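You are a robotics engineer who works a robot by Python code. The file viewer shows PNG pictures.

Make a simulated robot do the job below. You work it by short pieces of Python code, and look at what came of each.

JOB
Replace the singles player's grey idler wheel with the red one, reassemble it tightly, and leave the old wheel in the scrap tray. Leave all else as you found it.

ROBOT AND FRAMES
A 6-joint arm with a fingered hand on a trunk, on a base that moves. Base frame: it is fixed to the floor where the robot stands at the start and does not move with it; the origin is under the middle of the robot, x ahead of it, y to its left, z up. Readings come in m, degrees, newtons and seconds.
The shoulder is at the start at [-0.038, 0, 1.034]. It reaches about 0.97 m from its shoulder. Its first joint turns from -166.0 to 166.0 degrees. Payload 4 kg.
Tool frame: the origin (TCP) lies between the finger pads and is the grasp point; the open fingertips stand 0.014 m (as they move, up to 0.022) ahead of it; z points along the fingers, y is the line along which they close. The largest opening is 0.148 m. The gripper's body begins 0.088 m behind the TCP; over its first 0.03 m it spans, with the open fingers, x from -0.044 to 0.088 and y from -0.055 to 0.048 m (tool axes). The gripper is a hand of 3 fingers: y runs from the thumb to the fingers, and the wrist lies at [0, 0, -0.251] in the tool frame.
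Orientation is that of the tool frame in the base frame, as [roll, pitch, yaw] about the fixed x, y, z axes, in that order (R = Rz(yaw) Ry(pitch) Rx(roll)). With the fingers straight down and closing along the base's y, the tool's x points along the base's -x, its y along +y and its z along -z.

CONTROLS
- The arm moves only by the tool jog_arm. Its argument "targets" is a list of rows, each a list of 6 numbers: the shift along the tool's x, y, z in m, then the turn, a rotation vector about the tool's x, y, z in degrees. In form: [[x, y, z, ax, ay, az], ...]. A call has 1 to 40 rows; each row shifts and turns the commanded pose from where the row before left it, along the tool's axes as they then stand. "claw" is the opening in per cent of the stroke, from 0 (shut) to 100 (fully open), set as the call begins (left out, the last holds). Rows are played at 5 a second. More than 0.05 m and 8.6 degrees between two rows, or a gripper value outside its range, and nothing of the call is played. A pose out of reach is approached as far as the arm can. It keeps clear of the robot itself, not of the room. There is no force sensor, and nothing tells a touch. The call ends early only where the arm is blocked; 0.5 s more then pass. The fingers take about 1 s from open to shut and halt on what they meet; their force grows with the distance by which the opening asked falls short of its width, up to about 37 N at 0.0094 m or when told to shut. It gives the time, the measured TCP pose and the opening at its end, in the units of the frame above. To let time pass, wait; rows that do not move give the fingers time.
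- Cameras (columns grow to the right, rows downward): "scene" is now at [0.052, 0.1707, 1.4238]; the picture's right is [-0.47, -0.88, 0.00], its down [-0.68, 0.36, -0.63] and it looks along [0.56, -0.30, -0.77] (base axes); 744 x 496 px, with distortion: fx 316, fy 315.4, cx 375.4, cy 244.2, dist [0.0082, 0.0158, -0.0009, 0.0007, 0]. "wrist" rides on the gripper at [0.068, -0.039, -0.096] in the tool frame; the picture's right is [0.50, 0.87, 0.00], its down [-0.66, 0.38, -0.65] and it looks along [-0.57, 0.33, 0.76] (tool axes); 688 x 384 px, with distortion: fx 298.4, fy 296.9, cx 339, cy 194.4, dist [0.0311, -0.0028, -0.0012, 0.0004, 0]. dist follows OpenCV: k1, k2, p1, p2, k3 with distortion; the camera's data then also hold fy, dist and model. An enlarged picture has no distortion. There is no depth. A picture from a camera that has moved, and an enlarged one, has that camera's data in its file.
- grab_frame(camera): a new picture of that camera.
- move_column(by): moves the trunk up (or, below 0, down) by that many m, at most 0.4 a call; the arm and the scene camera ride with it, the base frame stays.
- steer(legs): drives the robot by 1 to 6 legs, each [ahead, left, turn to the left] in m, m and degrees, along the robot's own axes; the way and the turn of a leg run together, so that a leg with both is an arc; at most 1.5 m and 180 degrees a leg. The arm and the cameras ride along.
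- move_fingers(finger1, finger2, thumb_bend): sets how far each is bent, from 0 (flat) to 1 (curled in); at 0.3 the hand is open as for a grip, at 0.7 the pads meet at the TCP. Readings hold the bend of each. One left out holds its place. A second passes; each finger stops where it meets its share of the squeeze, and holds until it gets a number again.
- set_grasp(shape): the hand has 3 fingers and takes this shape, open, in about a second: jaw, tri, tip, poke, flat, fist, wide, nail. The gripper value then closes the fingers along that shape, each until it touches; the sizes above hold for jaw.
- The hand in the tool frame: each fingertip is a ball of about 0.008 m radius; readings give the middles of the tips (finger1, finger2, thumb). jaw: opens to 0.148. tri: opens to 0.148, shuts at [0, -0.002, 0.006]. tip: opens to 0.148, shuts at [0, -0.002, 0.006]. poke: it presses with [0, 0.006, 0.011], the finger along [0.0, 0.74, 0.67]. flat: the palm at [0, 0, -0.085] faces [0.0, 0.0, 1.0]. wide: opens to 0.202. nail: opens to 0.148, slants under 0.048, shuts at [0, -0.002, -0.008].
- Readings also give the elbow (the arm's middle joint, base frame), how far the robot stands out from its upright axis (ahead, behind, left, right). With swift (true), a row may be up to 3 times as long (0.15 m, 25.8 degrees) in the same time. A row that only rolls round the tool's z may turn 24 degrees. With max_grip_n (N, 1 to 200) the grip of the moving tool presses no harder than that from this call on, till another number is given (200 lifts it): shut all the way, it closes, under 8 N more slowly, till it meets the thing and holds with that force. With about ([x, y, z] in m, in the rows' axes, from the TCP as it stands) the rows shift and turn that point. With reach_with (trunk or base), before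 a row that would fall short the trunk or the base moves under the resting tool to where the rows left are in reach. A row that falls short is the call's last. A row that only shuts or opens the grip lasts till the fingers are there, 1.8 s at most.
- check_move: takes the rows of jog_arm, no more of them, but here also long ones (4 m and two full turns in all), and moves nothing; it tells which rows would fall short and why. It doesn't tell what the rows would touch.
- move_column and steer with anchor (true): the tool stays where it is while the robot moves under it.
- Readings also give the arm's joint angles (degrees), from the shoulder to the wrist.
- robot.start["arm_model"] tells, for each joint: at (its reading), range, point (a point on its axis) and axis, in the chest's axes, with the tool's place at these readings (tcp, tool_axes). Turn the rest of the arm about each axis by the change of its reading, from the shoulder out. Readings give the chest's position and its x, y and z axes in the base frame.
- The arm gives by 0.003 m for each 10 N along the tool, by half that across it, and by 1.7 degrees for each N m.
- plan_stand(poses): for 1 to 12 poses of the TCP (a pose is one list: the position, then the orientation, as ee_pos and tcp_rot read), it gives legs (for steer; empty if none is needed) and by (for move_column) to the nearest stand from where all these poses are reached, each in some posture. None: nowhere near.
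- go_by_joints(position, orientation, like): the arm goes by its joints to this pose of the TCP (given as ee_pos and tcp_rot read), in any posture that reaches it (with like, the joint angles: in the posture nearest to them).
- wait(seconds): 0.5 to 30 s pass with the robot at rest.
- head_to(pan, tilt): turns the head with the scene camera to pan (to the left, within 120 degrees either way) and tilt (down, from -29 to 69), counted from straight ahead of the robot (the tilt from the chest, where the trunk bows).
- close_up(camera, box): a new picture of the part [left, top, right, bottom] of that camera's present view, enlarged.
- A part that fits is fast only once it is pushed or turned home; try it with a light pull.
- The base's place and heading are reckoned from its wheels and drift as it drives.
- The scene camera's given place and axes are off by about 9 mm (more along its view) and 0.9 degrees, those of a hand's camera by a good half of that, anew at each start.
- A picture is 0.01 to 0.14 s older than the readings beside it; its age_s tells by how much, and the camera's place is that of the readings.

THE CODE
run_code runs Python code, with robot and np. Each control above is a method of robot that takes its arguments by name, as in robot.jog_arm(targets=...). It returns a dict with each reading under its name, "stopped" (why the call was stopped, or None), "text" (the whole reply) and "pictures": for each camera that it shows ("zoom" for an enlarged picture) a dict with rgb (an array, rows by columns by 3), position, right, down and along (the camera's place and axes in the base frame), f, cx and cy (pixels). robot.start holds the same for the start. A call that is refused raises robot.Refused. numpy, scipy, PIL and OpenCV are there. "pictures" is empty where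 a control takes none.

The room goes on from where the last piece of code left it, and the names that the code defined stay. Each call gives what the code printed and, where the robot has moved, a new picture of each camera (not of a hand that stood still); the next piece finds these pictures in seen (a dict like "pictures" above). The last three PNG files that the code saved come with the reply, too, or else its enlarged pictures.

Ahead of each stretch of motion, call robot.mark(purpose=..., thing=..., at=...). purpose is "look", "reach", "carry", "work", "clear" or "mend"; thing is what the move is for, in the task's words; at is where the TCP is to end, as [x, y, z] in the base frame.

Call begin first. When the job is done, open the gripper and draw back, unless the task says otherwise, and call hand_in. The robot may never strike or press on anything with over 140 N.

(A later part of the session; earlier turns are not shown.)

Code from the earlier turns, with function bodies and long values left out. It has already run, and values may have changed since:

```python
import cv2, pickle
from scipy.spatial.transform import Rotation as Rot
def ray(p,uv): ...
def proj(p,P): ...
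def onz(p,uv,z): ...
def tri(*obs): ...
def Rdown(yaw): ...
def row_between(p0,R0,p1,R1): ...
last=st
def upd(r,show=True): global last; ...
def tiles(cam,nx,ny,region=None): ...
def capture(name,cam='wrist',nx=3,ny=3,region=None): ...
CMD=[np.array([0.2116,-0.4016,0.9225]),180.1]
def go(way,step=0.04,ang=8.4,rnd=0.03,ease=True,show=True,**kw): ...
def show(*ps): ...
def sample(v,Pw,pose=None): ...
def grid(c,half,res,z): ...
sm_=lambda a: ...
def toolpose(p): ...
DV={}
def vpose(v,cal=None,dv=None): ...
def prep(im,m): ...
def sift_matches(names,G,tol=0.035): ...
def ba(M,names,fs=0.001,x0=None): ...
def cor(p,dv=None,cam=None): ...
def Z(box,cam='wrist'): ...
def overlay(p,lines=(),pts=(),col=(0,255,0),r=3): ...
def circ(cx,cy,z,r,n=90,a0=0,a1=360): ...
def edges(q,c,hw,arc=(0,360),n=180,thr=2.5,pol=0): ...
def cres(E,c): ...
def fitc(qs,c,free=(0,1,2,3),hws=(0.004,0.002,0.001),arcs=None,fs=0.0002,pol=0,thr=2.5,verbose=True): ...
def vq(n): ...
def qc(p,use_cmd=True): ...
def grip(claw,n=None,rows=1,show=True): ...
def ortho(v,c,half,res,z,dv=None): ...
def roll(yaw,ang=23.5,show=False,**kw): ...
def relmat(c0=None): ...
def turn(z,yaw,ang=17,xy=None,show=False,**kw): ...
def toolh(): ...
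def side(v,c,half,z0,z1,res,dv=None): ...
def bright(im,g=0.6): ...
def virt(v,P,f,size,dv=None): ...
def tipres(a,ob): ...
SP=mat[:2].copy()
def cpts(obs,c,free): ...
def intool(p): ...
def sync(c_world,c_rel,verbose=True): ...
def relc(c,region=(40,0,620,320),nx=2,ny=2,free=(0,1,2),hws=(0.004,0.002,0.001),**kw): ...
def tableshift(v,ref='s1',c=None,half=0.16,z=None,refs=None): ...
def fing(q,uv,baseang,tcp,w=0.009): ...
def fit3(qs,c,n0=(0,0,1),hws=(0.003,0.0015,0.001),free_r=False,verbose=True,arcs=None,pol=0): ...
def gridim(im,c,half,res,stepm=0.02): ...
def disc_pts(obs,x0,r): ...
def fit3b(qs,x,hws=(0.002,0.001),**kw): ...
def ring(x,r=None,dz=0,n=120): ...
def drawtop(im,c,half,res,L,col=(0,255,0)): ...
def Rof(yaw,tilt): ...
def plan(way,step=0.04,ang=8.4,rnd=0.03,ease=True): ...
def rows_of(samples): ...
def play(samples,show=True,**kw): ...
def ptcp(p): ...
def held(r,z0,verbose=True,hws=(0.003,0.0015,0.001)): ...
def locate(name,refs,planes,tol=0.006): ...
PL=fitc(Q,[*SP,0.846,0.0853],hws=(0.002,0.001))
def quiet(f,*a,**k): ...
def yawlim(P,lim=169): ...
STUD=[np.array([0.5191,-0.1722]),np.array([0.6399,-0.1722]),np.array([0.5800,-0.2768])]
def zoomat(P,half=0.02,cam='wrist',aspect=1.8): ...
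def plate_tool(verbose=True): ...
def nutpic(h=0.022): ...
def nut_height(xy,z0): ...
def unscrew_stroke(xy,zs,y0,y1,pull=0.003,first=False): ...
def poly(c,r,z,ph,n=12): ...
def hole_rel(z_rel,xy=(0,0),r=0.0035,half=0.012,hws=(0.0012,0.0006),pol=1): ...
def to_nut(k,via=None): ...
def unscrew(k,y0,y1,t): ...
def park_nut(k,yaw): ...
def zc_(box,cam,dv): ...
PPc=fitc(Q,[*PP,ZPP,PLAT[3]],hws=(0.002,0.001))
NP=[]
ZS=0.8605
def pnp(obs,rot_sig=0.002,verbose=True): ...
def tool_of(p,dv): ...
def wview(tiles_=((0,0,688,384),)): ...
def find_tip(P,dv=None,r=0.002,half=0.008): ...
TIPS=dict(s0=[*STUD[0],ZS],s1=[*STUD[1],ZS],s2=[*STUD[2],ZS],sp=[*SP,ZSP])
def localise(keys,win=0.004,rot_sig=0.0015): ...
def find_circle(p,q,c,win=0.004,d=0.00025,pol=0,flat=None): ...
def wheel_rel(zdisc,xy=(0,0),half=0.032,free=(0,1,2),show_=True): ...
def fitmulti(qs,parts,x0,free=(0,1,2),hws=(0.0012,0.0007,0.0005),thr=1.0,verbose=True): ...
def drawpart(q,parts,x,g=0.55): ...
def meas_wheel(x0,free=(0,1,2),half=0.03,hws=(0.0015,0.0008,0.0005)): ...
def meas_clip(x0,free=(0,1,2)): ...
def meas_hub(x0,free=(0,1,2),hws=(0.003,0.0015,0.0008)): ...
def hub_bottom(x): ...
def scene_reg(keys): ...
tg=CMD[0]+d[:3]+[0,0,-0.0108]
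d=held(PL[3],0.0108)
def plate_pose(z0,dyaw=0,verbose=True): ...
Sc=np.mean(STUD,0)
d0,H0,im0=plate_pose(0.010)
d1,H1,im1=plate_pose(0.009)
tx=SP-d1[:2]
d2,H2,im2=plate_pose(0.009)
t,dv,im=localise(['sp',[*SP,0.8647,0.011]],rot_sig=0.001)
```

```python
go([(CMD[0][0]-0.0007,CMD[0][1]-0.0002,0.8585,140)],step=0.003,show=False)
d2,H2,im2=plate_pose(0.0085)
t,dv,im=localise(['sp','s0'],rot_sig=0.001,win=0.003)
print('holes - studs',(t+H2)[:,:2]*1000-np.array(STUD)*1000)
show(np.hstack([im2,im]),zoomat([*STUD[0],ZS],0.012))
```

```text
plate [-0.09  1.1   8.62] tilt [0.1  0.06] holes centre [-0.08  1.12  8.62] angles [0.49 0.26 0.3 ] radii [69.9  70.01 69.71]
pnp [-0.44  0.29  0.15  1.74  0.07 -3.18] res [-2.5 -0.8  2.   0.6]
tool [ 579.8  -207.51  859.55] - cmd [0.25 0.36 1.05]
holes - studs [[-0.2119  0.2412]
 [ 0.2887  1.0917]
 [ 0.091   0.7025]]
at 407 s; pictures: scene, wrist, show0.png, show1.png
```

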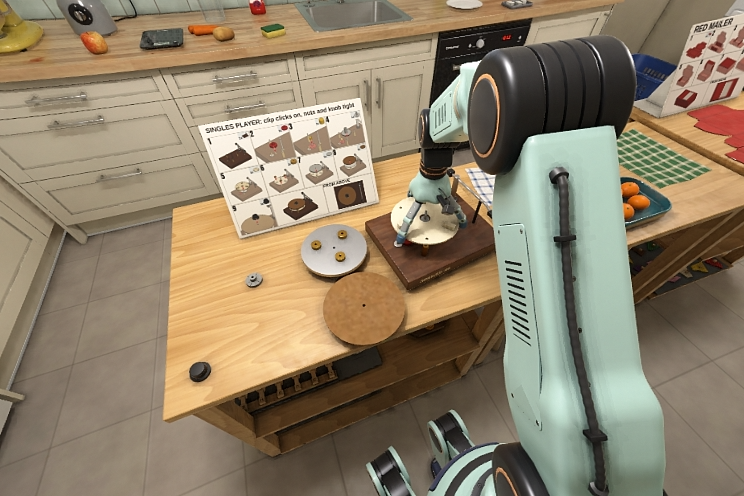

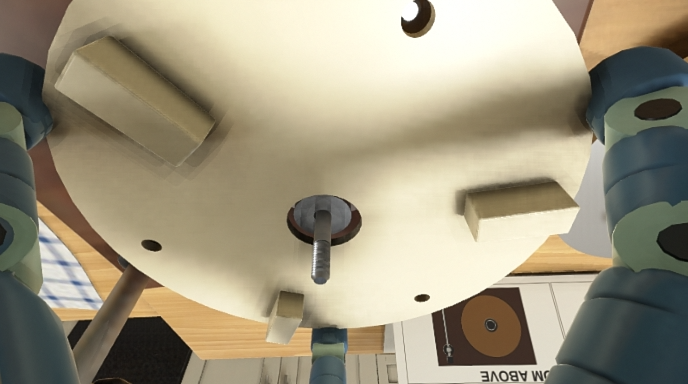

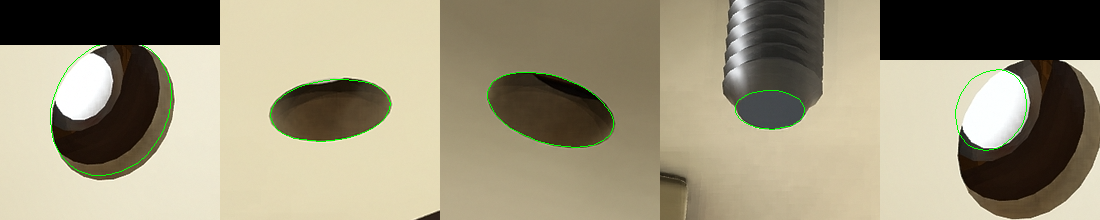

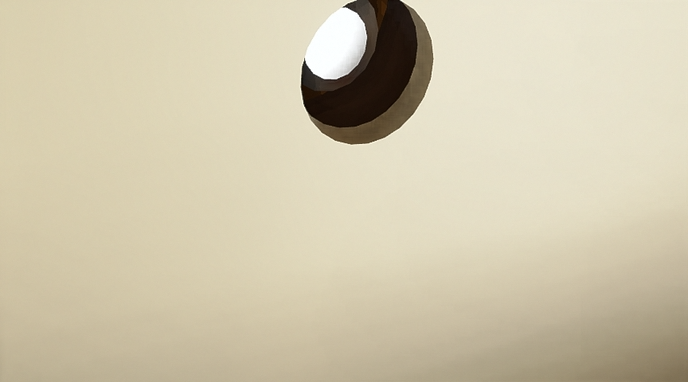

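```python
go([(CMD[0][0],CMD[0][1]-0.0006,0.8565,140),(CMD[0][0],CMD[0][1]-0.0006,0.8485,140)],step=0.002,rnd=0,show=False)
d3=held(PL[3],0.0085)
if d3[2]<0.0105 and np.abs(np.degrees(d3[3:5])).max()<1.2:
    go([(CMD[0][0],CMD[0][1],0.8375,140)],step=0.003)
    d4=held(PL[3],0.0085)
show(Z([375,175,480,265],'scene'))
```

```text
disc [-0.28  1.12  8.34] tilt [0.12 0.53]
   in tool [ 0.93  0.68 -8.34]
t 409.9 stop None pos [0.5805, -0.2076, 0.838] rot [-179.9, 0.2, 139.7] w 0.1707 bend [0.19, 0.21, 0.15] q [22.3, 32.5, 0.0, 88.5, 5.2, 49.2, -75.0] chest [0.0244, 0.0001, 1.0402]
   err mm [1.  0.9 0.5] rot err [-0.21 -0.09 -0.3 ]
disc [-0.48  1.2   8.14] tilt [-0.13  0.23]
   in tool [ 1.14  0.61 -8.14]
at 410 s; pictures: scene, wrist, show0.png
```

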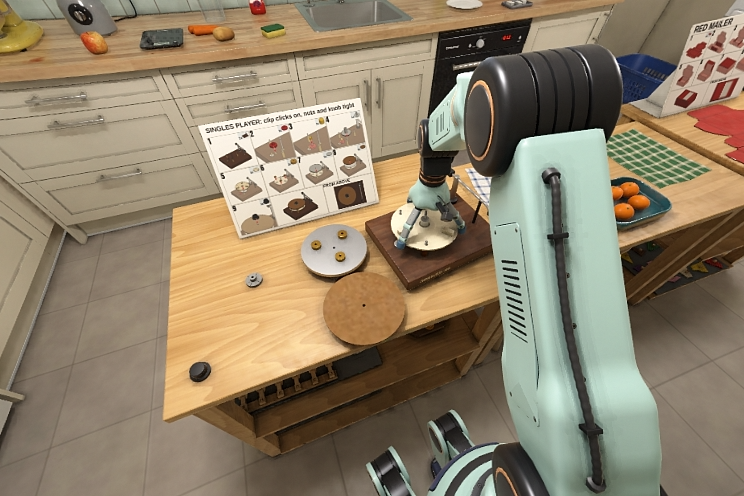

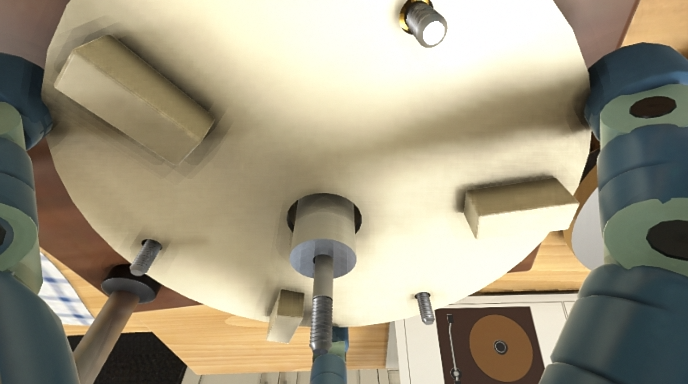

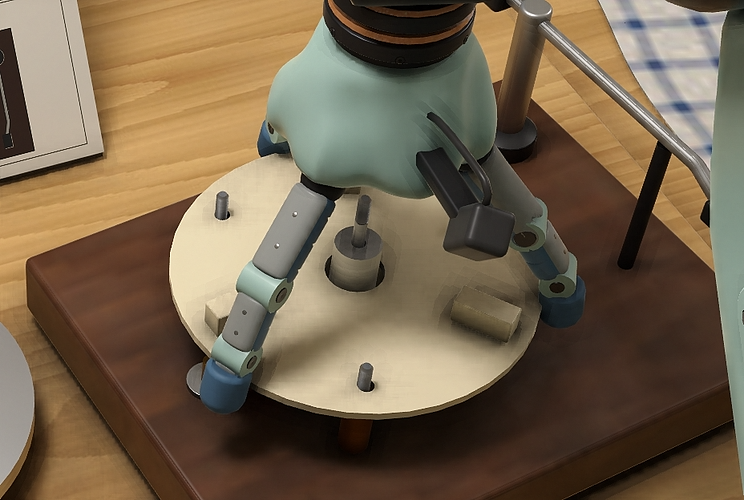

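```python
robot.mark(purpose='clear',thing='plate',at=[float(SP[0]),float(SP[1]),0.92])
grip(95); d5=held(PL[3],0.0085); t,dv,im=localise(['sp','s0','s1','s2']); print('plate',(t+d5[:3])*1000)
go([(CMD[0][0],CMD[0][1],0.925,140)],step=0.022,show=False)
upd(robot.set_grasp(shape='tri'),False)
NUTP=[(0,0.0035,(-180,180)),(-0.0003,0.0125,(-180,180))]
def nut_rel(x0,free=(0,1),win=0.004):
    """nut relative to the TCP: its hole first, then its outline"""
    p=zoomat(CMD[0]+np.array(x0[:3])+[0,0,-0.003],0.02); q=intool(p)
    uv,_,_=find_circle(p,q,np.r_[x0[:3],0.0035],win,d=0.0004,pol=1); X=onz(q,uv,x0[2])
    return X,overlay(q,[circ(*X,0.0035),circ(*X,0.013),circ(X[0],X[1],X[2]-0.0097,0.013,a0=CMD[1]-30,a1=CMD[1]+90)])
def over_nut(P,yaw):
    robot.mark(purpose='reach',thing='nut',at=[float(P[0]),float(P[1]),0.8095])
    go([(CMD[0][0]+0.003,CMD[0][1]+0.015,0.925,CMD[1]+0.08*(yaw-CMD[1])),(P[0],P[1],0.885,yaw),(P[0],P[1],0.835,yaw)],step=0.04,rnd=0.035,ang=14,swift=True,claw=27)
    c=quiet(relc,PPc,region=(0,0,688,384)); print('platter rel',c*1000,'expected',(PPc[:3]-CMD[0])*1000)
    return nut_rel([0,0,c[2]+0.013],win=0.006)
X,imn=over_nut(NP[0][:2],225); print(X*1000)
show(imn)
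```

```text
t 411.1 stop None pos [0.5804, -0.2076, 0.8379] rot [-179.9, 0.2, 139.7] w 0.1911 bend [0.12, 0.1, 0.05] q [22.3, 32.5, 0.0, 88.5, 5.1, 49.3, -75.0] chest [0.0244, 0.0001, 1.0402]
   tips [[0.0892, 0.0507, -0.0072], [-0.0913, 0.0536, -0.0082], [-0.0001, -0.1034, -0.0093]] err mm [0.9 0.9 0.4]
disc [-0.33  1.08  8.57] tilt [-0.06  0.14]
   in tool [ 0.95  0.62 -8.57]
pnp [-0.42 -0.5  -0.33 -2.4  -5.03 -2.95] res [-2.6 -4.4  1.8  0.5  1.2  1.8 -0.7  4. ]
tool [ 579.63 -208.72  838.6 ] - cmd [ 0.08 -0.25  1.1 ]
plate [ 579.2944 -207.6365  847.1615]
t 416.0 stop None pos [0.6823, -0.0198, 0.8356] rot [-179.9, -0.1, -134.7] w 0.0393 bend [0.61, 0.61, 0.59] q [1.9, 40.9, 0.0, 70.7, 0.2, 57.8, -137.1] chest [0.0245, 0.0001, 1.0402]
   err mm [ 1.4 -0.1  0.6] rot err [-0.14 -0.    0.3 ]
platter rel [-25.0751  37.6335 -42.2289  85.5565] expected [-25.021   35.8515 -40.5975]
[  0.1245   1.9534 -29.2289]
at 416 s; pictures: scene, wrist, show0.png
```

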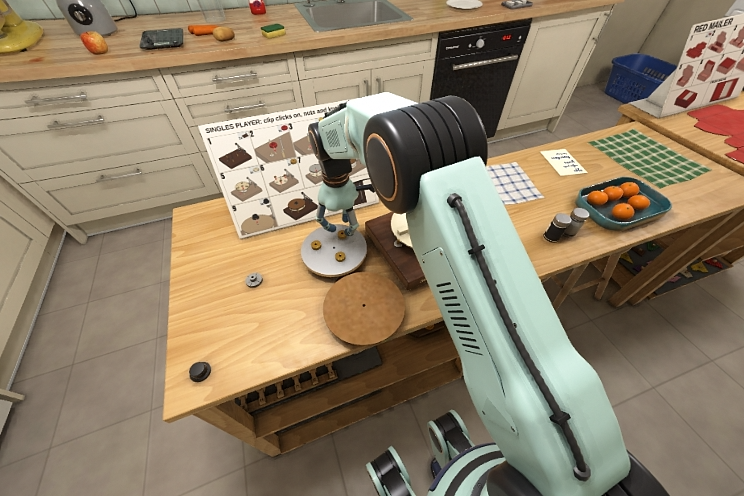

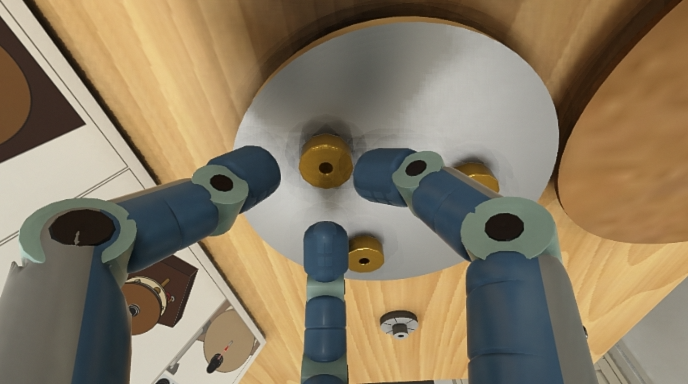

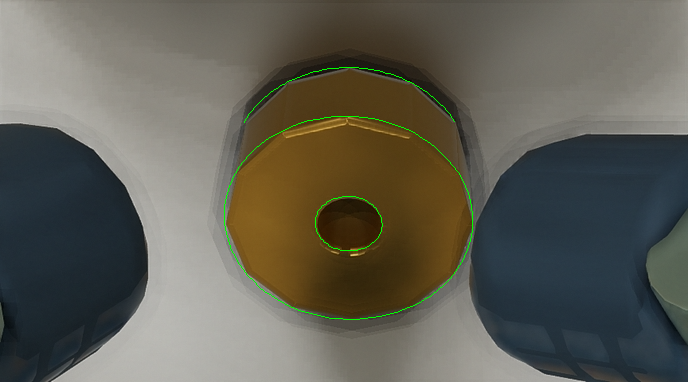

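```python
def take_nut(X):
    tg=CMD[0]+X+[0,0,0.0012]
    go([(tg[0],tg[1],tg[2]+0.014,CMD[1]),(*tg,CMD[1])],step=0.009,rnd=0.004,claw=30,show=False)
    c=quiet(relc,PPc,region=(0,0,688,384)); X1,im1=nut_rel([0,0,c[2]+0.013]); print('before grip',X1*1000)
    grip(0,15,show=False)
    X2,im2=nut_rel(X1); print('gripped',X2*1000,last['gripper_width']); return X2,np.hstack([im1,im2])
def over_stud(k):
    xy=STUD[k]; y0,y1=yawlim([*xy,0.861])
    robot.mark(purpose='carry',thing='nut',at=[float(xy[0]),float(xy[1]),0.865])
    go([(CMD[0][0],CMD[0][1],CMD[0][2]+0.022,CMD[1])],step=0.012,ease=False,show=False)
    go([(CMD[0][0]-0.003,CMD[0][1]-0.01,0.925,CMD[1]),(xy[0],xy[1],0.925,y1),(xy[0],xy[1],0.886,y1)],step=0.04,rnd=0.025)
    return y0,y1
XN,imn=take_nut(X)
y0,y1=over_stud(2)
g=wview(); print(proj(qc(g),list(TIPS.values())))
pn=nutpic(0.03)
show(imn,pn,zoomat([*STUD[2],0.87],0.035,'scene'))
```

```text
before grip [ 0.4998 -1.086  -1.5188]
gripped [-1.4657  2.6377 -1.5188] 0.0214
t 422.7 stop None pos [0.5805, -0.2777, 0.8859] rot [180.0, 0.3, -132.7] w 0.0211 bend [0.65, 0.65, 0.65] q [29.2, 33.2, 0.0, 79.0, 6.2, 58.6, -169.1] chest [0.0244, 0.0, 1.0402]
   err mm [ 0.5 -0.9 -0.1] rot err [ 0.22 -0.2   0.24]
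[[457.4768 278.0963]
 [281.1332 300.0216]
 [324.5307 168.8967]
 [357.8452 309.7367]]
at 423 s; pictures: scene, wrist, show0.png, show1.png, show2.png
```

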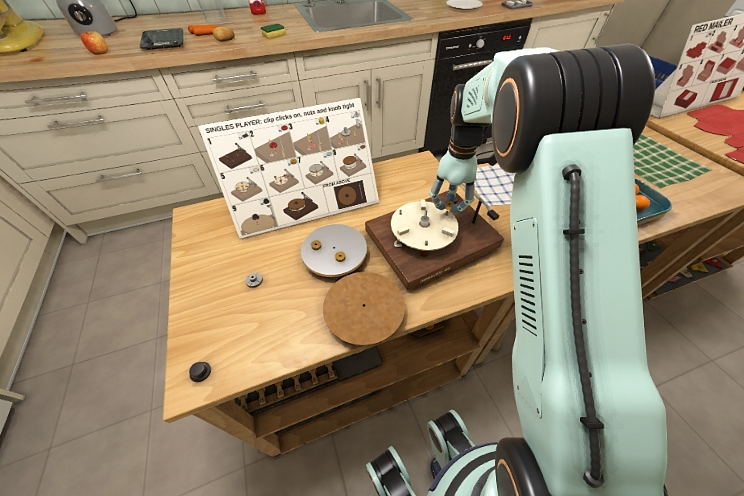

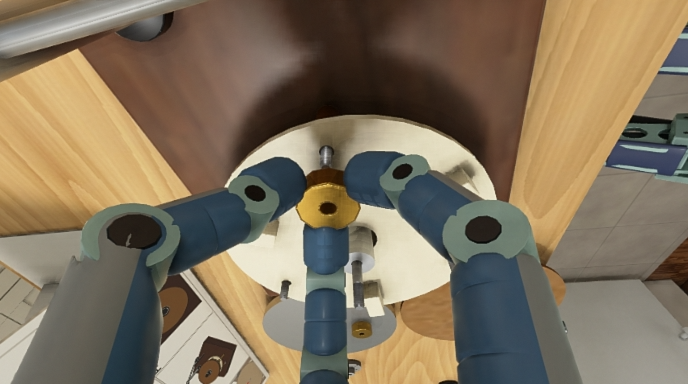

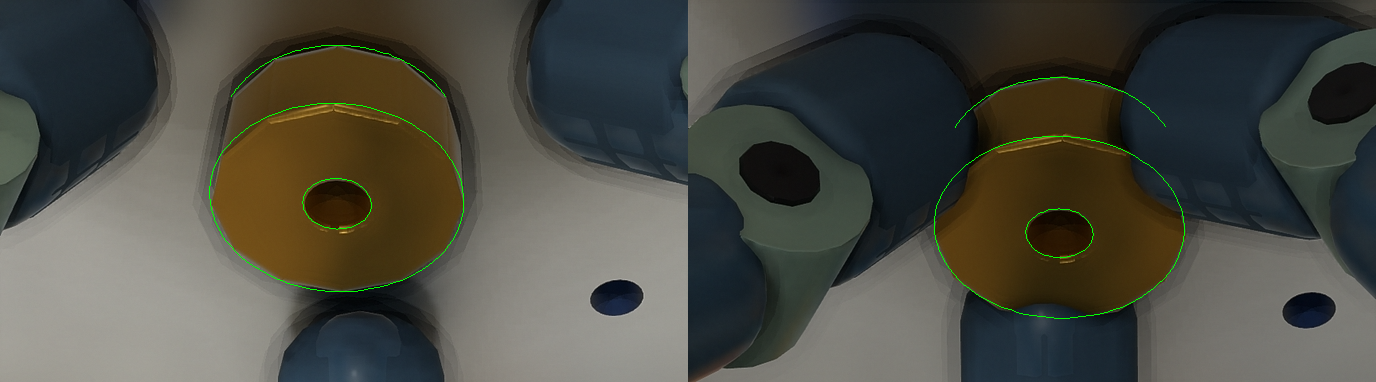

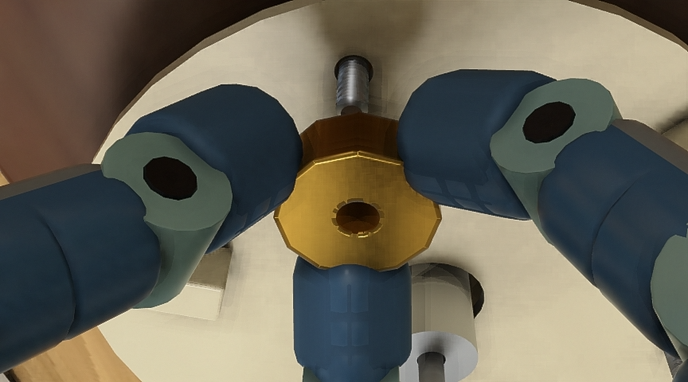

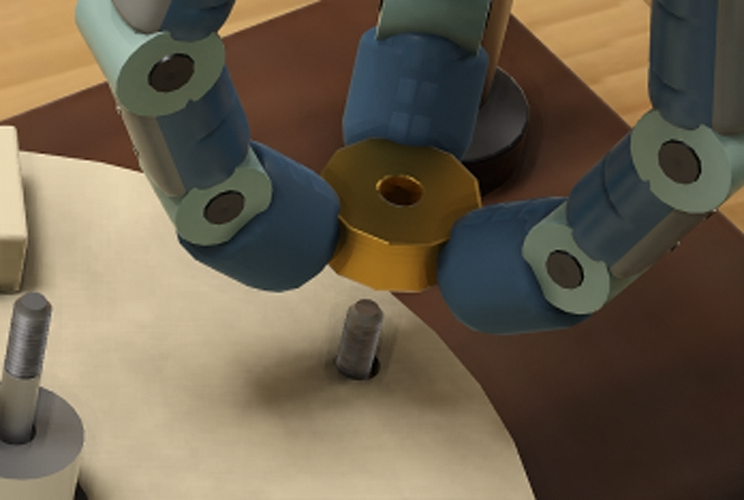

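```python
def nut_vs_stud(k,X0,keys_w,keys_s):
    dvs=scene_reg(keys_s)
    t,dv,im=localise(keys_w,rot_sig=0.001)
    pw=zoomat(CMD[0]+X0,0.018); uw,iw,_=find_circle(pw,intool(pw),np.r_[X0,0.0035],0.005,d=0.0004,pol=1)
    ps=zoomat(t+X0,0.02,'scene'); qs=cor(ps,dvs,'scene'); us,is_,_=find_circle(ps,qs,np.r_[t+X0,0.0035],0.005,d=0.0005,pol=1)
    X,e=tri((cor(pw,dv),uw),(qs,us)); print('nut top',X*1000,e,'in hand',(X-t)*1000,'error',(X[:2]-STUD[k])*1000)
    return X,t,np.hstack([im,iw,is_])
X,t,im=nut_vs_stud(2,XN,['sp',[*STUD[2],0.847,0.0038],[*SP,0.8647,0.011]],['s0','s1','s2'])
show(im)
```

```text
pnp [ 0.49  0.49  0.47 -0.02 -0.12 -0.06] res [-0.5  0.4  0.4 -0.2  0.1 -0.2]
pnp [ 0.6   1.25  0.23  0.32  0.57 -0.62] res [-1.5 -0.4  0.7 -0.4  0.8  0.9]
tool [ 580.59 -277.12  886.93] - cmd [ 0.59 -0.32  0.93]
nut top [ 578.4913 -276.3798  887.3735] [0.0002, 0.0002] in hand [-2.0988  0.7442  0.4416] error [-1.5087  0.4202]
at 423 s; pictures: show0.png
```

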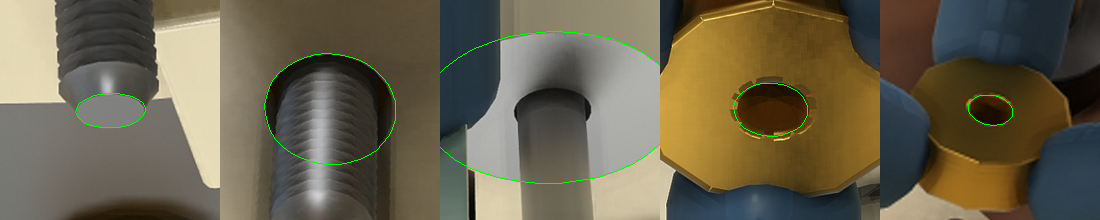

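```python
def nut_tilt(X,t):
    pw=zoomat(CMD[0]+(X-t)+[0,0,-0.004],0.02); qw=intool(pw); qw['position']=qw['position']+t
    ps=zoomat(X+[0,0,-0.004],0.025,'scene'); qs=cor(ps,DV['s7'],'scene'); qs['position']=qs['position']
    parts=[(0,0.0035,(-180,180)),(-0.0004,0.0127,(-35,35)),(-0.0004,0.0127,(100,150)),(-0.0004,0.0127,(210,260)),(-0.0097,0.0127,(-28,28))]
    x=fitmulti([qw,qs],parts,np.r_[X,0,0],free=(0,1,2,3,4),hws=(0.0012,0.0007)); return x,np.hstack([drawpart(qw,parts,x,0.8),drawpart(qs,parts,x,0.8)[60:442]])
DV['s7']=np.array([0.49,0.49,0.47,-0.02,-0.12,-0.06])*1e-3
xn,im=nut_tilt(X,t); bot=X+Rot.from_rotvec([xn[3],xn[4],0]).apply([0,0,-0.013]); print('bottom error',(bot[:2]-STUD[2])*1000)
show(im)
```

```text
part [ 578.44 -276.36  887.56] tilt [ 0.62 -0.45] n 373 med 0.134
bottom error [-1.4074  0.5608]
at 423 s; pictures: show0.png
```

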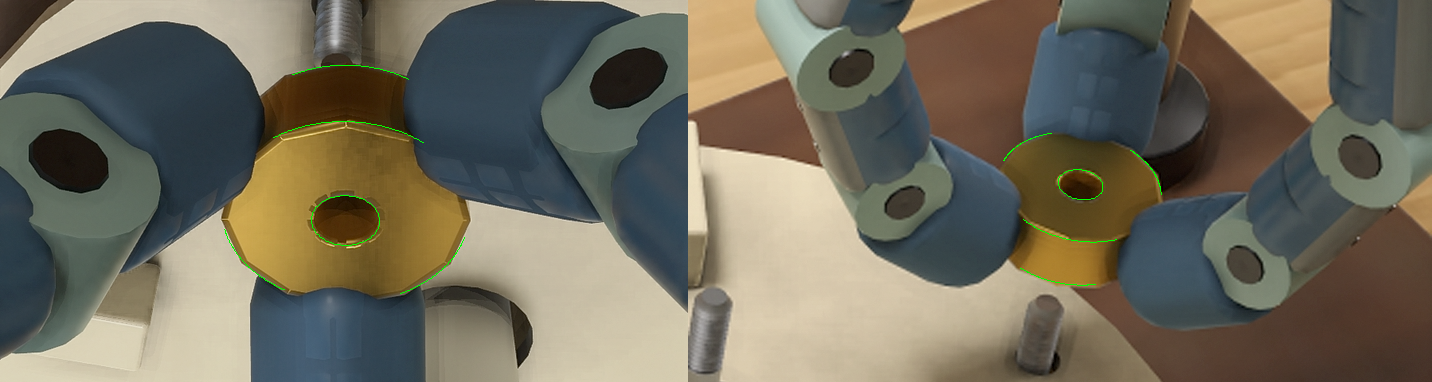

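```python
def hole_px(X0):
    pw=zoomat(CMD[0]+X0,0.018); uw,iw,_=find_circle(pw,intool(pw),np.r_[X0,0.0035],0.005,d=0.0004,pol=1); return onz(intool(pw),uw,X0[2]),pw
def slip_on(k,X,t):
    off=X-t; CMD[0]=t.copy(); xy=STUD[k]-off[:2]; yaw=CMD[1]; h0,_=hole_px(off)
    go([(*xy,0.878-off[2],yaw),(*xy,0.8695-off[2],yaw)],step=0.003,rnd=0,show=False)
    h1,p=hole_px(off); print('hole moved',(h1-h0)*1000,'z',last['ee_pos'])
    if np.linalg.norm(h1-h0)>0.0012: return off,p,False
    go([(*xy,0.8622-off[2],yaw)],step=0.0025,show=False)
    h1,p=hole_px(off); print('hole moved',(h1-h0)*1000,'z',last['ee_pos'])
    return off,p,True
off,p,ok=slip_on(2,X,t); print(ok)
show(p,zoomat([*STUD[2],0.86],0.03,'scene'))
```

```text
hole moved [0.2663 0.6469 0.    ] z [0.5835, -0.2759, 0.8705]
hole moved [1.9066 2.7394 0.    ] z [0.5839, -0.2767, 0.8692]
True
at 426 s; pictures: scene, wrist, show0.png, show1.png
```

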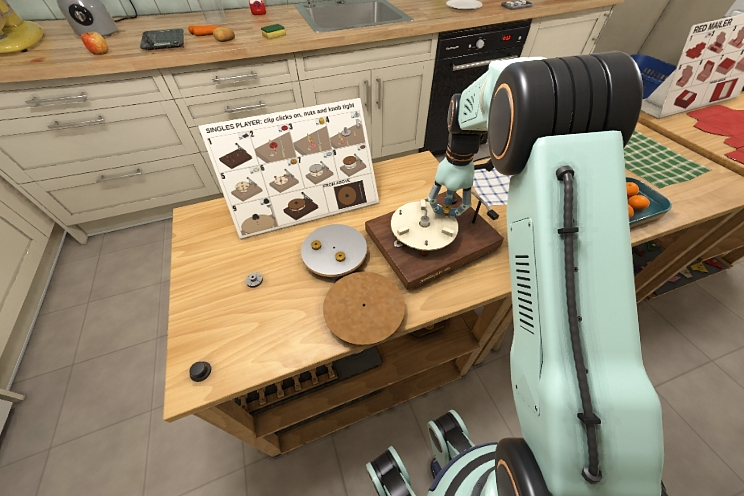

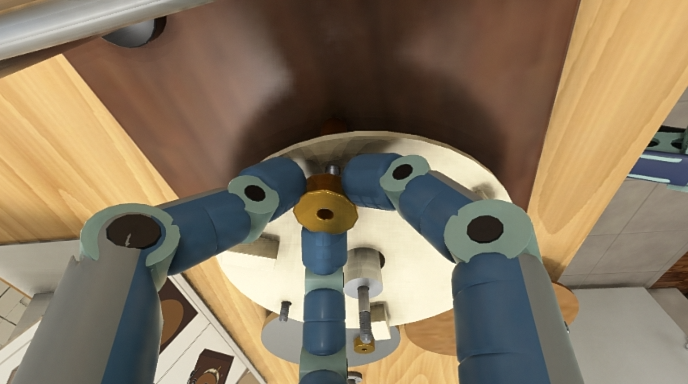

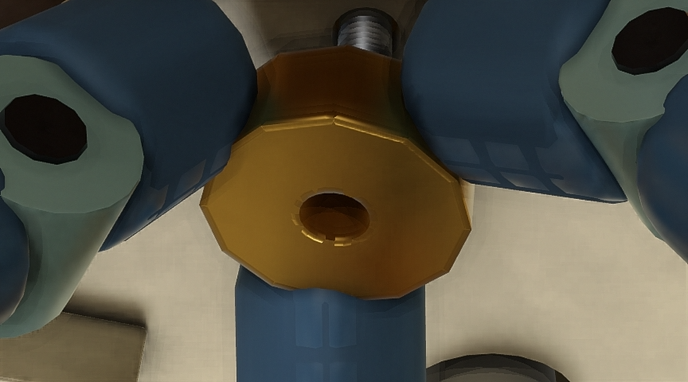

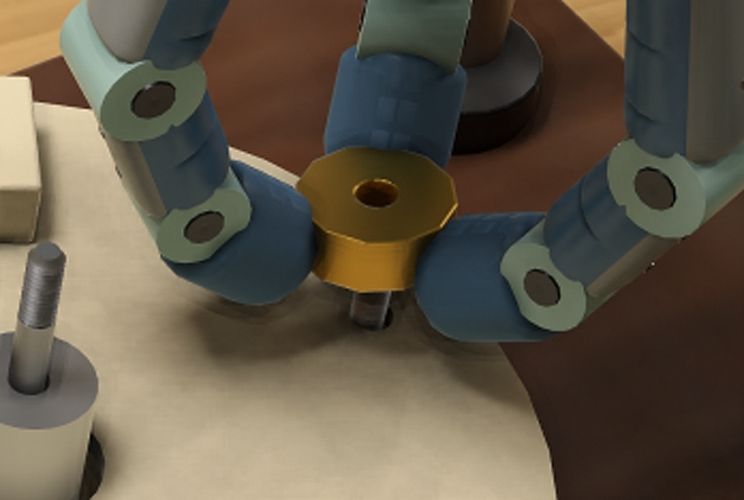

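```python
CMDkeep=CMD[0].copy(); CMD[0]=np.array(last['ee_pos'])
X,t,im=nut_vs_stud(2,np.array([-0.001,0.001,0.003]),['sp',[*STUD[2],0.847,0.0038],[*SP,0.8647,0.011]],['s0','s1'])
def nut_tilt(X,t,t0=(0,0),hws=(0.002,0.0012,0.0007)):
    pw=zoomat(CMD[0]+(X-t)+[0,0,-0.004],0.02); qw=intool(pw); qw['position']=qw['position']+t
    ps=zoomat(X+[0,0,-0.004],0.025,'scene'); qs=cor(ps,DV['s7'],'scene')
    parts=[(0,0.0035,(-180,180)),(-0.0004,0.0127,(-35,35)),(-0.0004,0.0127,(100,150)),(-0.0004,0.0127,(210,260)),(-0.0097,0.0127,(-28,28))]
    x=fitmulti([qw,qs],parts,np.r_[X,t0],free=(0,1,2,3,4),hws=hws); return x,np.hstack([drawpart(qw,parts,x,0.8),drawpart(qs,parts,x,0.8)[60:442]])
xn,im2=nut_tilt(X,t); bot=xn[:3]+Rot.from_rotvec([xn[3],xn[4],0]).apply([0,0,-0.013]); print('bottom',bot*1000,'error',(bot[:2]-STUD[2])*1000, last['fingertips'],last['tcp_rot'])
CMD[0]=CMDkeep.copy()
show(im,im2)
```

```text
pnp [ 0.45  0.22  0.24  0.01 -0.1  -0.08] res [-0.4  0.3  0.4 -0.3]
pnp [ 0.15  0.54  0.77 -0.18 -0.71  1.32] res [ 1.1 -0.4 -1.5  0.2  0.6  0.2]
tool [ 583.72 -276.31  869.74] - cmd [-0.18  0.39  0.54]
nut top [ 582.633 -275.228  872.804] [0.0001, 0.0001] in hand [-1.0867  1.0798  3.0677] error [2.633 1.572]
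part [ 582.78 -275.2   872.95] tilt [-1.64  6.76] n 374 med 0.157
bottom [ 581.2528 -275.5726  860.0424] error [1.2528 1.2274] [[0.0153, 0.008, 0.0036], [-0.0159, 0.0076, 0.0051], [-0.0004, -0.0158, 0.0053]] [-179.5, 0.1, -132.8]
at 426 s; pictures: show0.png, show1.png
```

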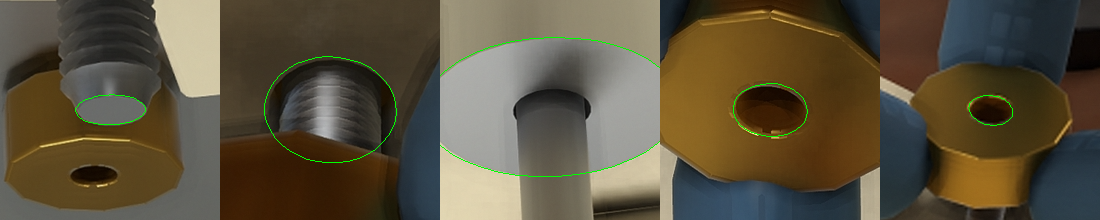

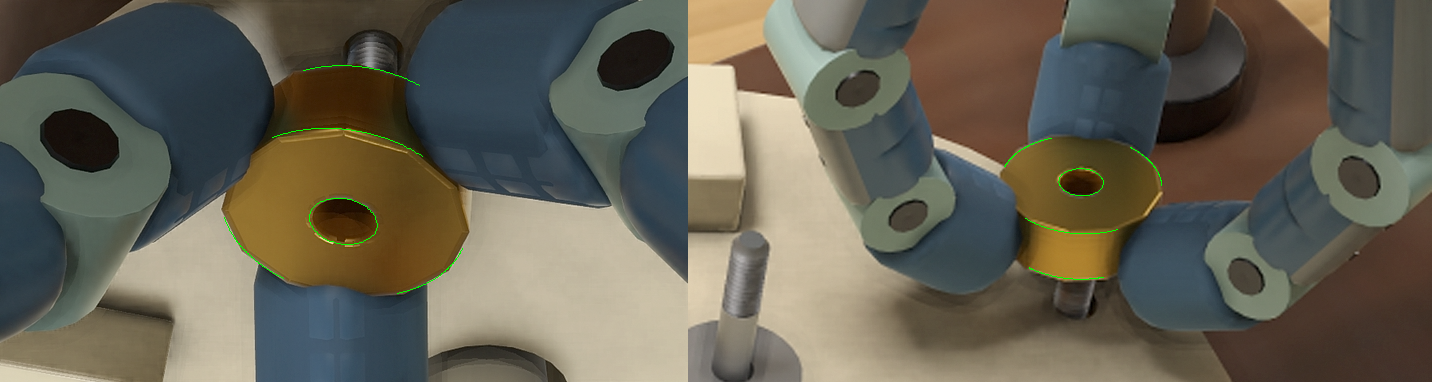

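```python
robot.mark(purpose='mend',thing='nut',at=[0.582,-0.277,0.864])
go([(CMD[0][0],CMD[0][1],0.871,CMD[1]),(CMD[0][0]-0.0003,CMD[0][1]-0.0005,0.8735,CMD[1])],step=0.003,rnd=0)
KW2=['sp',[*STUD[2],0.847,0.0038],[*SP,0.8647,0.011]]
def nut_state(k,X0,kw,ks,t0=(0,0)):
    X,t,im=quiet(nut_vs_stud,k,X0,kw,ks); xn,im2=quiet(nut_tilt,X,t,t0)
    bot=xn[:3]+Rot.from_rotvec([xn[3],xn[4],0]).apply([0,0,-0.013])
    print('tool-cmd',np.round((t-CMD[0])*1000,2),'nut top',np.round(xn[:3]*1000,2),'(hole',np.round(X*1000,2),') in hand',np.round((xn[:3]-t)*1000,2),'tilt',np.round(np.degrees(xn[3:]),1),'| bottom error',np.round((bot[:2]-STUD[k])*1000,2),'z',round(bot[2]*1000,1))
    return xn,t,bot,im,im2
xn,t,bot,im,im2=nut_state(2,xn[:3]-t,KW2,['s0','s1'],xn[3:])
show(im,im2)
```

```text
t 427.6 stop None pos [0.5822, -0.2772, 0.873] rot [-179.9, 0.3, -132.8] w 0.0223 bend [0.65, 0.65, 0.65] q [29.0, 34.3, 0.0, 79.2, 6.3, 57.1, -169.1] chest [0.0239, 0.0009, 1.0402]
   err mm [ 0.4  0.8 -0.5] rot err [ 0.15 -0.28  0.14]
tool-cmd [ 0.81  0.97 -0.96] nut top [ 581.15 -276.46  874.41] (hole [ 581.01 -276.48  874.17] ) in hand [-1.46  0.62  1.86] tilt [-0.8  3.8] | bottom error [0.29 0.17] z 861.4
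at 428 s; pictures: scene, wrist, show0.png, show1.png
```

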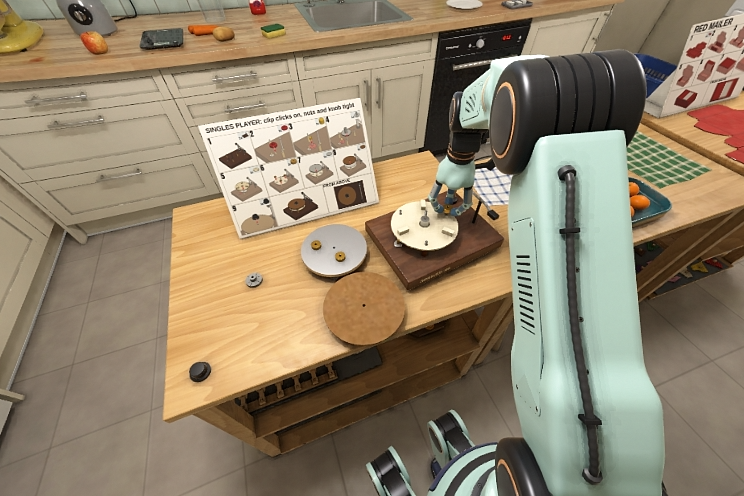

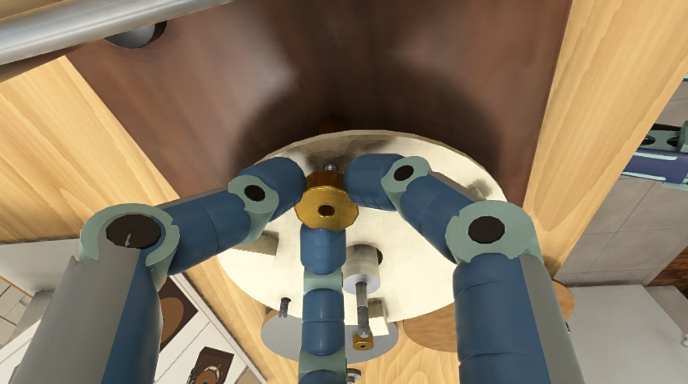

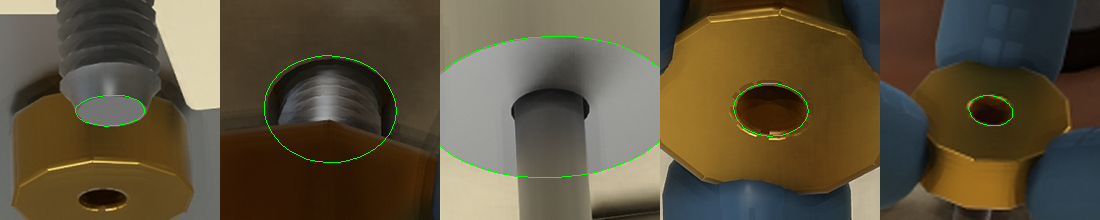

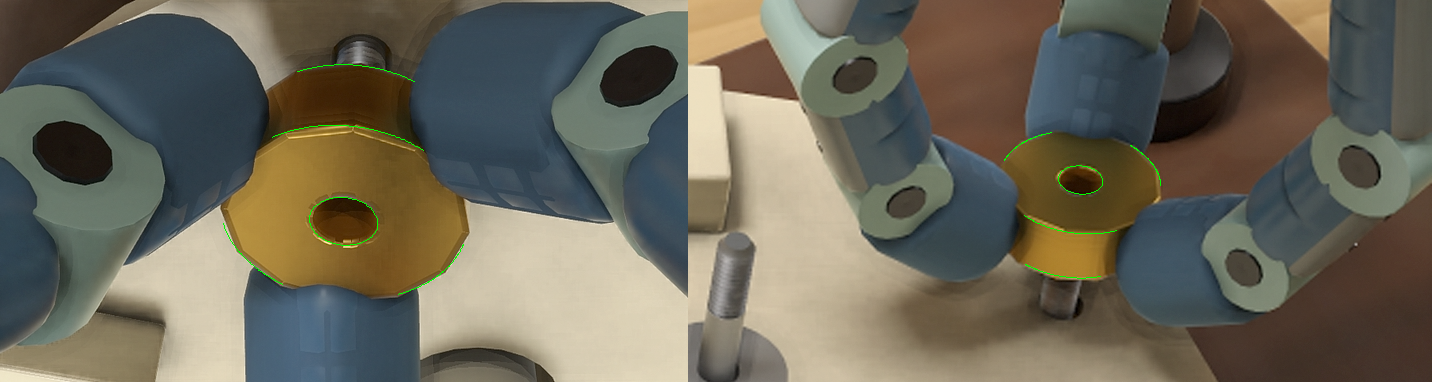

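```python
robot.mark(purpose='work',thing='nut',at=[0.581,-0.277,0.861])
go([(CMD[0][0]-0.0005,CMD[0][1]-0.0002,CMD[0][2]-0.005,CMD[1])],step=0.0015,show=False)
xn,t,bot,im,im2=nut_state(2,xn[:3]-t,['sp',[*SP,0.8647,0.011]],['s0','s1'],xn[3:])
show(im,im2)
```

```text
tool-cmd [ 0.41  1.44 -0.23] nut top [ 580.27 -276.16  869.82] (hole [ 580.13 -276.19  869.65] ) in hand [-1.44  0.64  1.55] tilt [-0.3  3. ] | bottom error [-0.42  0.58] z 856.8
at 429 s; pictures: scene, wrist, show0.png, show1.png
```

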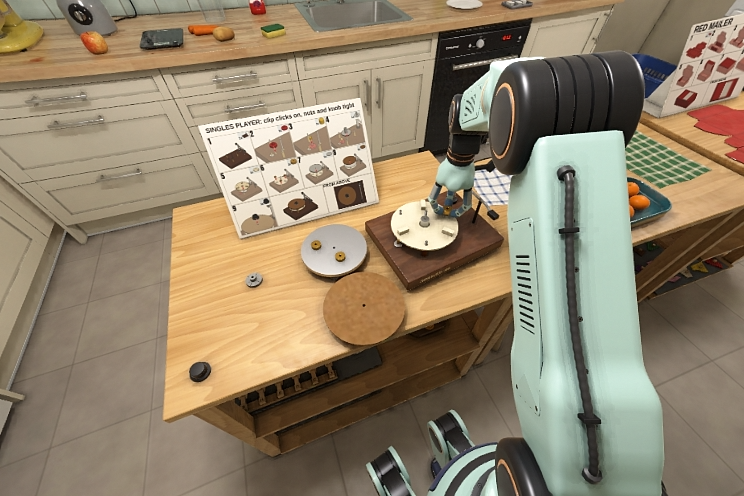

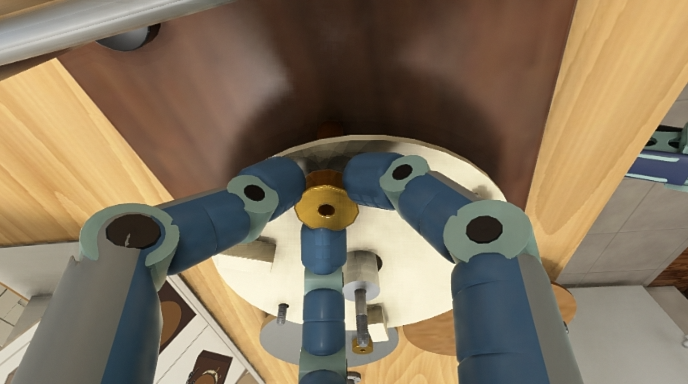

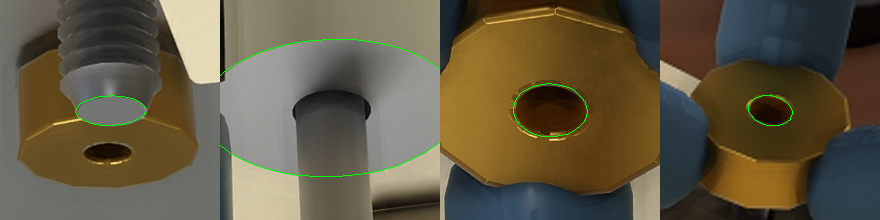

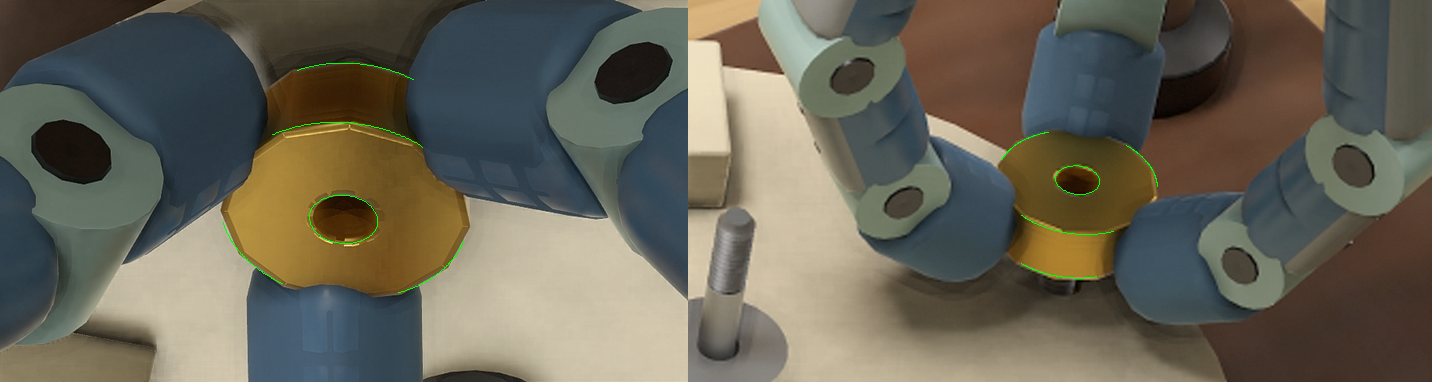

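```python
go([(CMD[0][0]-0.0001,CMD[0][1]-0.0007,0.8608,CMD[1])],step=0.002,show=False)
xn,t,bot,im,im2=nut_state(2,xn[:3]-t,['sp',[*SP,0.8647,0.011]],['s0','s1'],xn[3:]*0.6)
show(im2,nutpic(0.016))
```

```text
tool-cmd [0.43 1.46 0.91] nut top [ 579.88 -276.56  863.52] (hole [ 579.88 -276.77  863.06] ) in hand [-1.75  0.92  1.8 ] tilt [0.5 1.2] | bottom error [-0.38  0.35] z 850.5
at 431 s; pictures: scene, wrist, show0.png, show1.png
```

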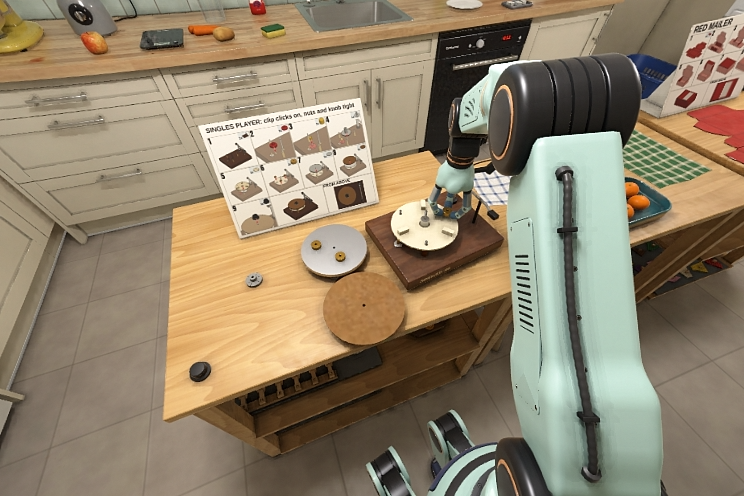

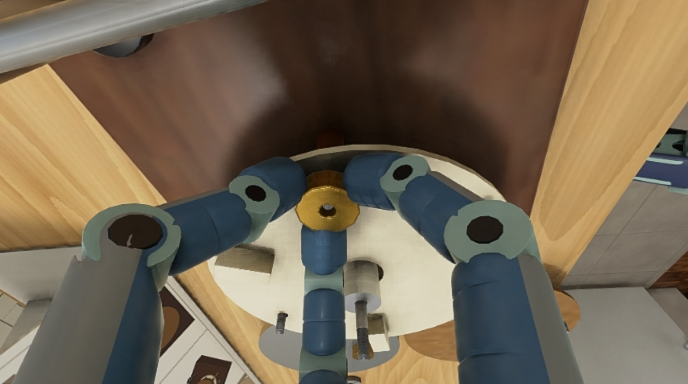

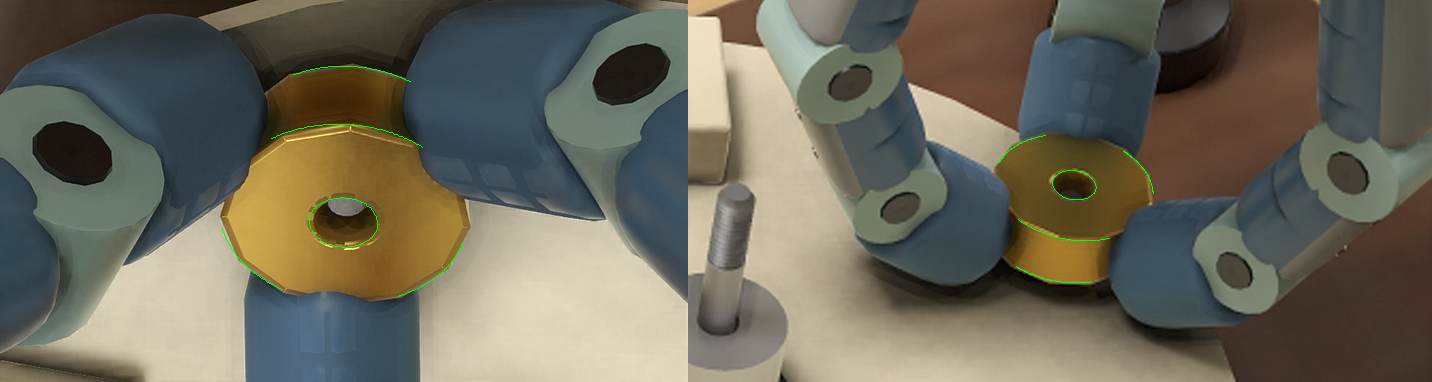

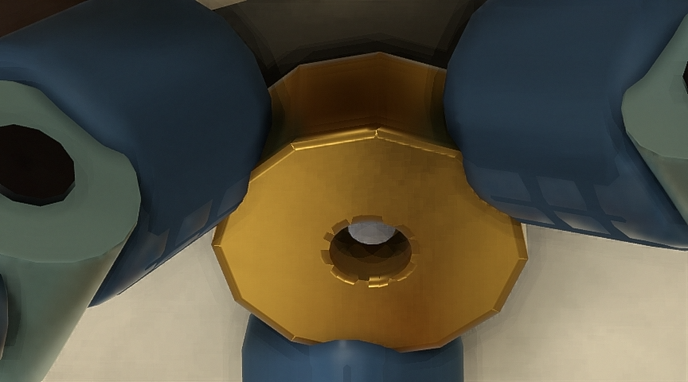

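```python
def orbit(off,yaw,dz,ang=15,lead=25,show_=False,**kw):
    """turn about the vertical through TCP+off, sinking by dz (half of it early on)"""
    y0_=CMD[1]; c=CMD[0][:2]+off[:2]; d=yaw-y0_; sg=np.sign(d)
    a=[]; s=0
    while s<abs(d)-1e-6:
        stp=7 if (s<lead or abs(d)-s<12) else ang; s=min(abs(d),s+stp); a.append(s)
    S=[]
    for s in a:
        th=np.radians(sg*s); R2=np.array([[np.cos(th),-np.sin(th)],[np.sin(th),np.cos(th)]])
        S.append([*(c-R2@off[:2]),CMD[0][2]+dz*(0.5*min(1,s/60)+0.5*s/abs(d)),y0_+sg*s])
    return play(np.array(S),show_,swift=True,**kw)
def stud_depth(z_rel,xy=(0,0),half=0.016):
    """depth of the stud's tip below the nut's top, from the hand picture"""
    p=zoomat(CMD[0]+[xy[0],xy[1],z_rel],half); q=intool(p)
    im=p['rgb'].astype(float); sat=(im.max(2)-im.min(2))/(im.max(2)+1)
    c0=proj(q,[xy[0],xy[1],z_rel])[0]; V,U=np.mgrid[:im.shape[0],:im.shape[1]]
    m=((sat<0.22)&(im.mean(2)>45)&(np.hypot(U-c0[0],V-c0[1])<65)).astype(np.uint8); m=cv2.morphologyEx(m,cv2.MORPH_OPEN,np.ones((5,5)))
    return p
off=xn[:3]-t
orbit(off,y0,-0.0018,show_=True)
p1=nutpic(0.016); show(p1,zoomat([*STUD[2],0.86],0.03,'scene'))
```

```text
t 436.1 stop None pos [0.5812, -0.2775, 0.8596] rot [-179.7, 0.1, -110.8] w 0.022 bend [0.66, 0.65, 0.65] q [29.0, 35.1, 0.0, 80.2, 6.4, 55.3, 168.7] chest [0.0238, 0.0006, 1.0402]
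   err mm [-0.2  0.7  0.6] rot err [-0.01 -0.32  0.14]
at 436 s; pictures: scene, wrist, show0.png, show1.png
```

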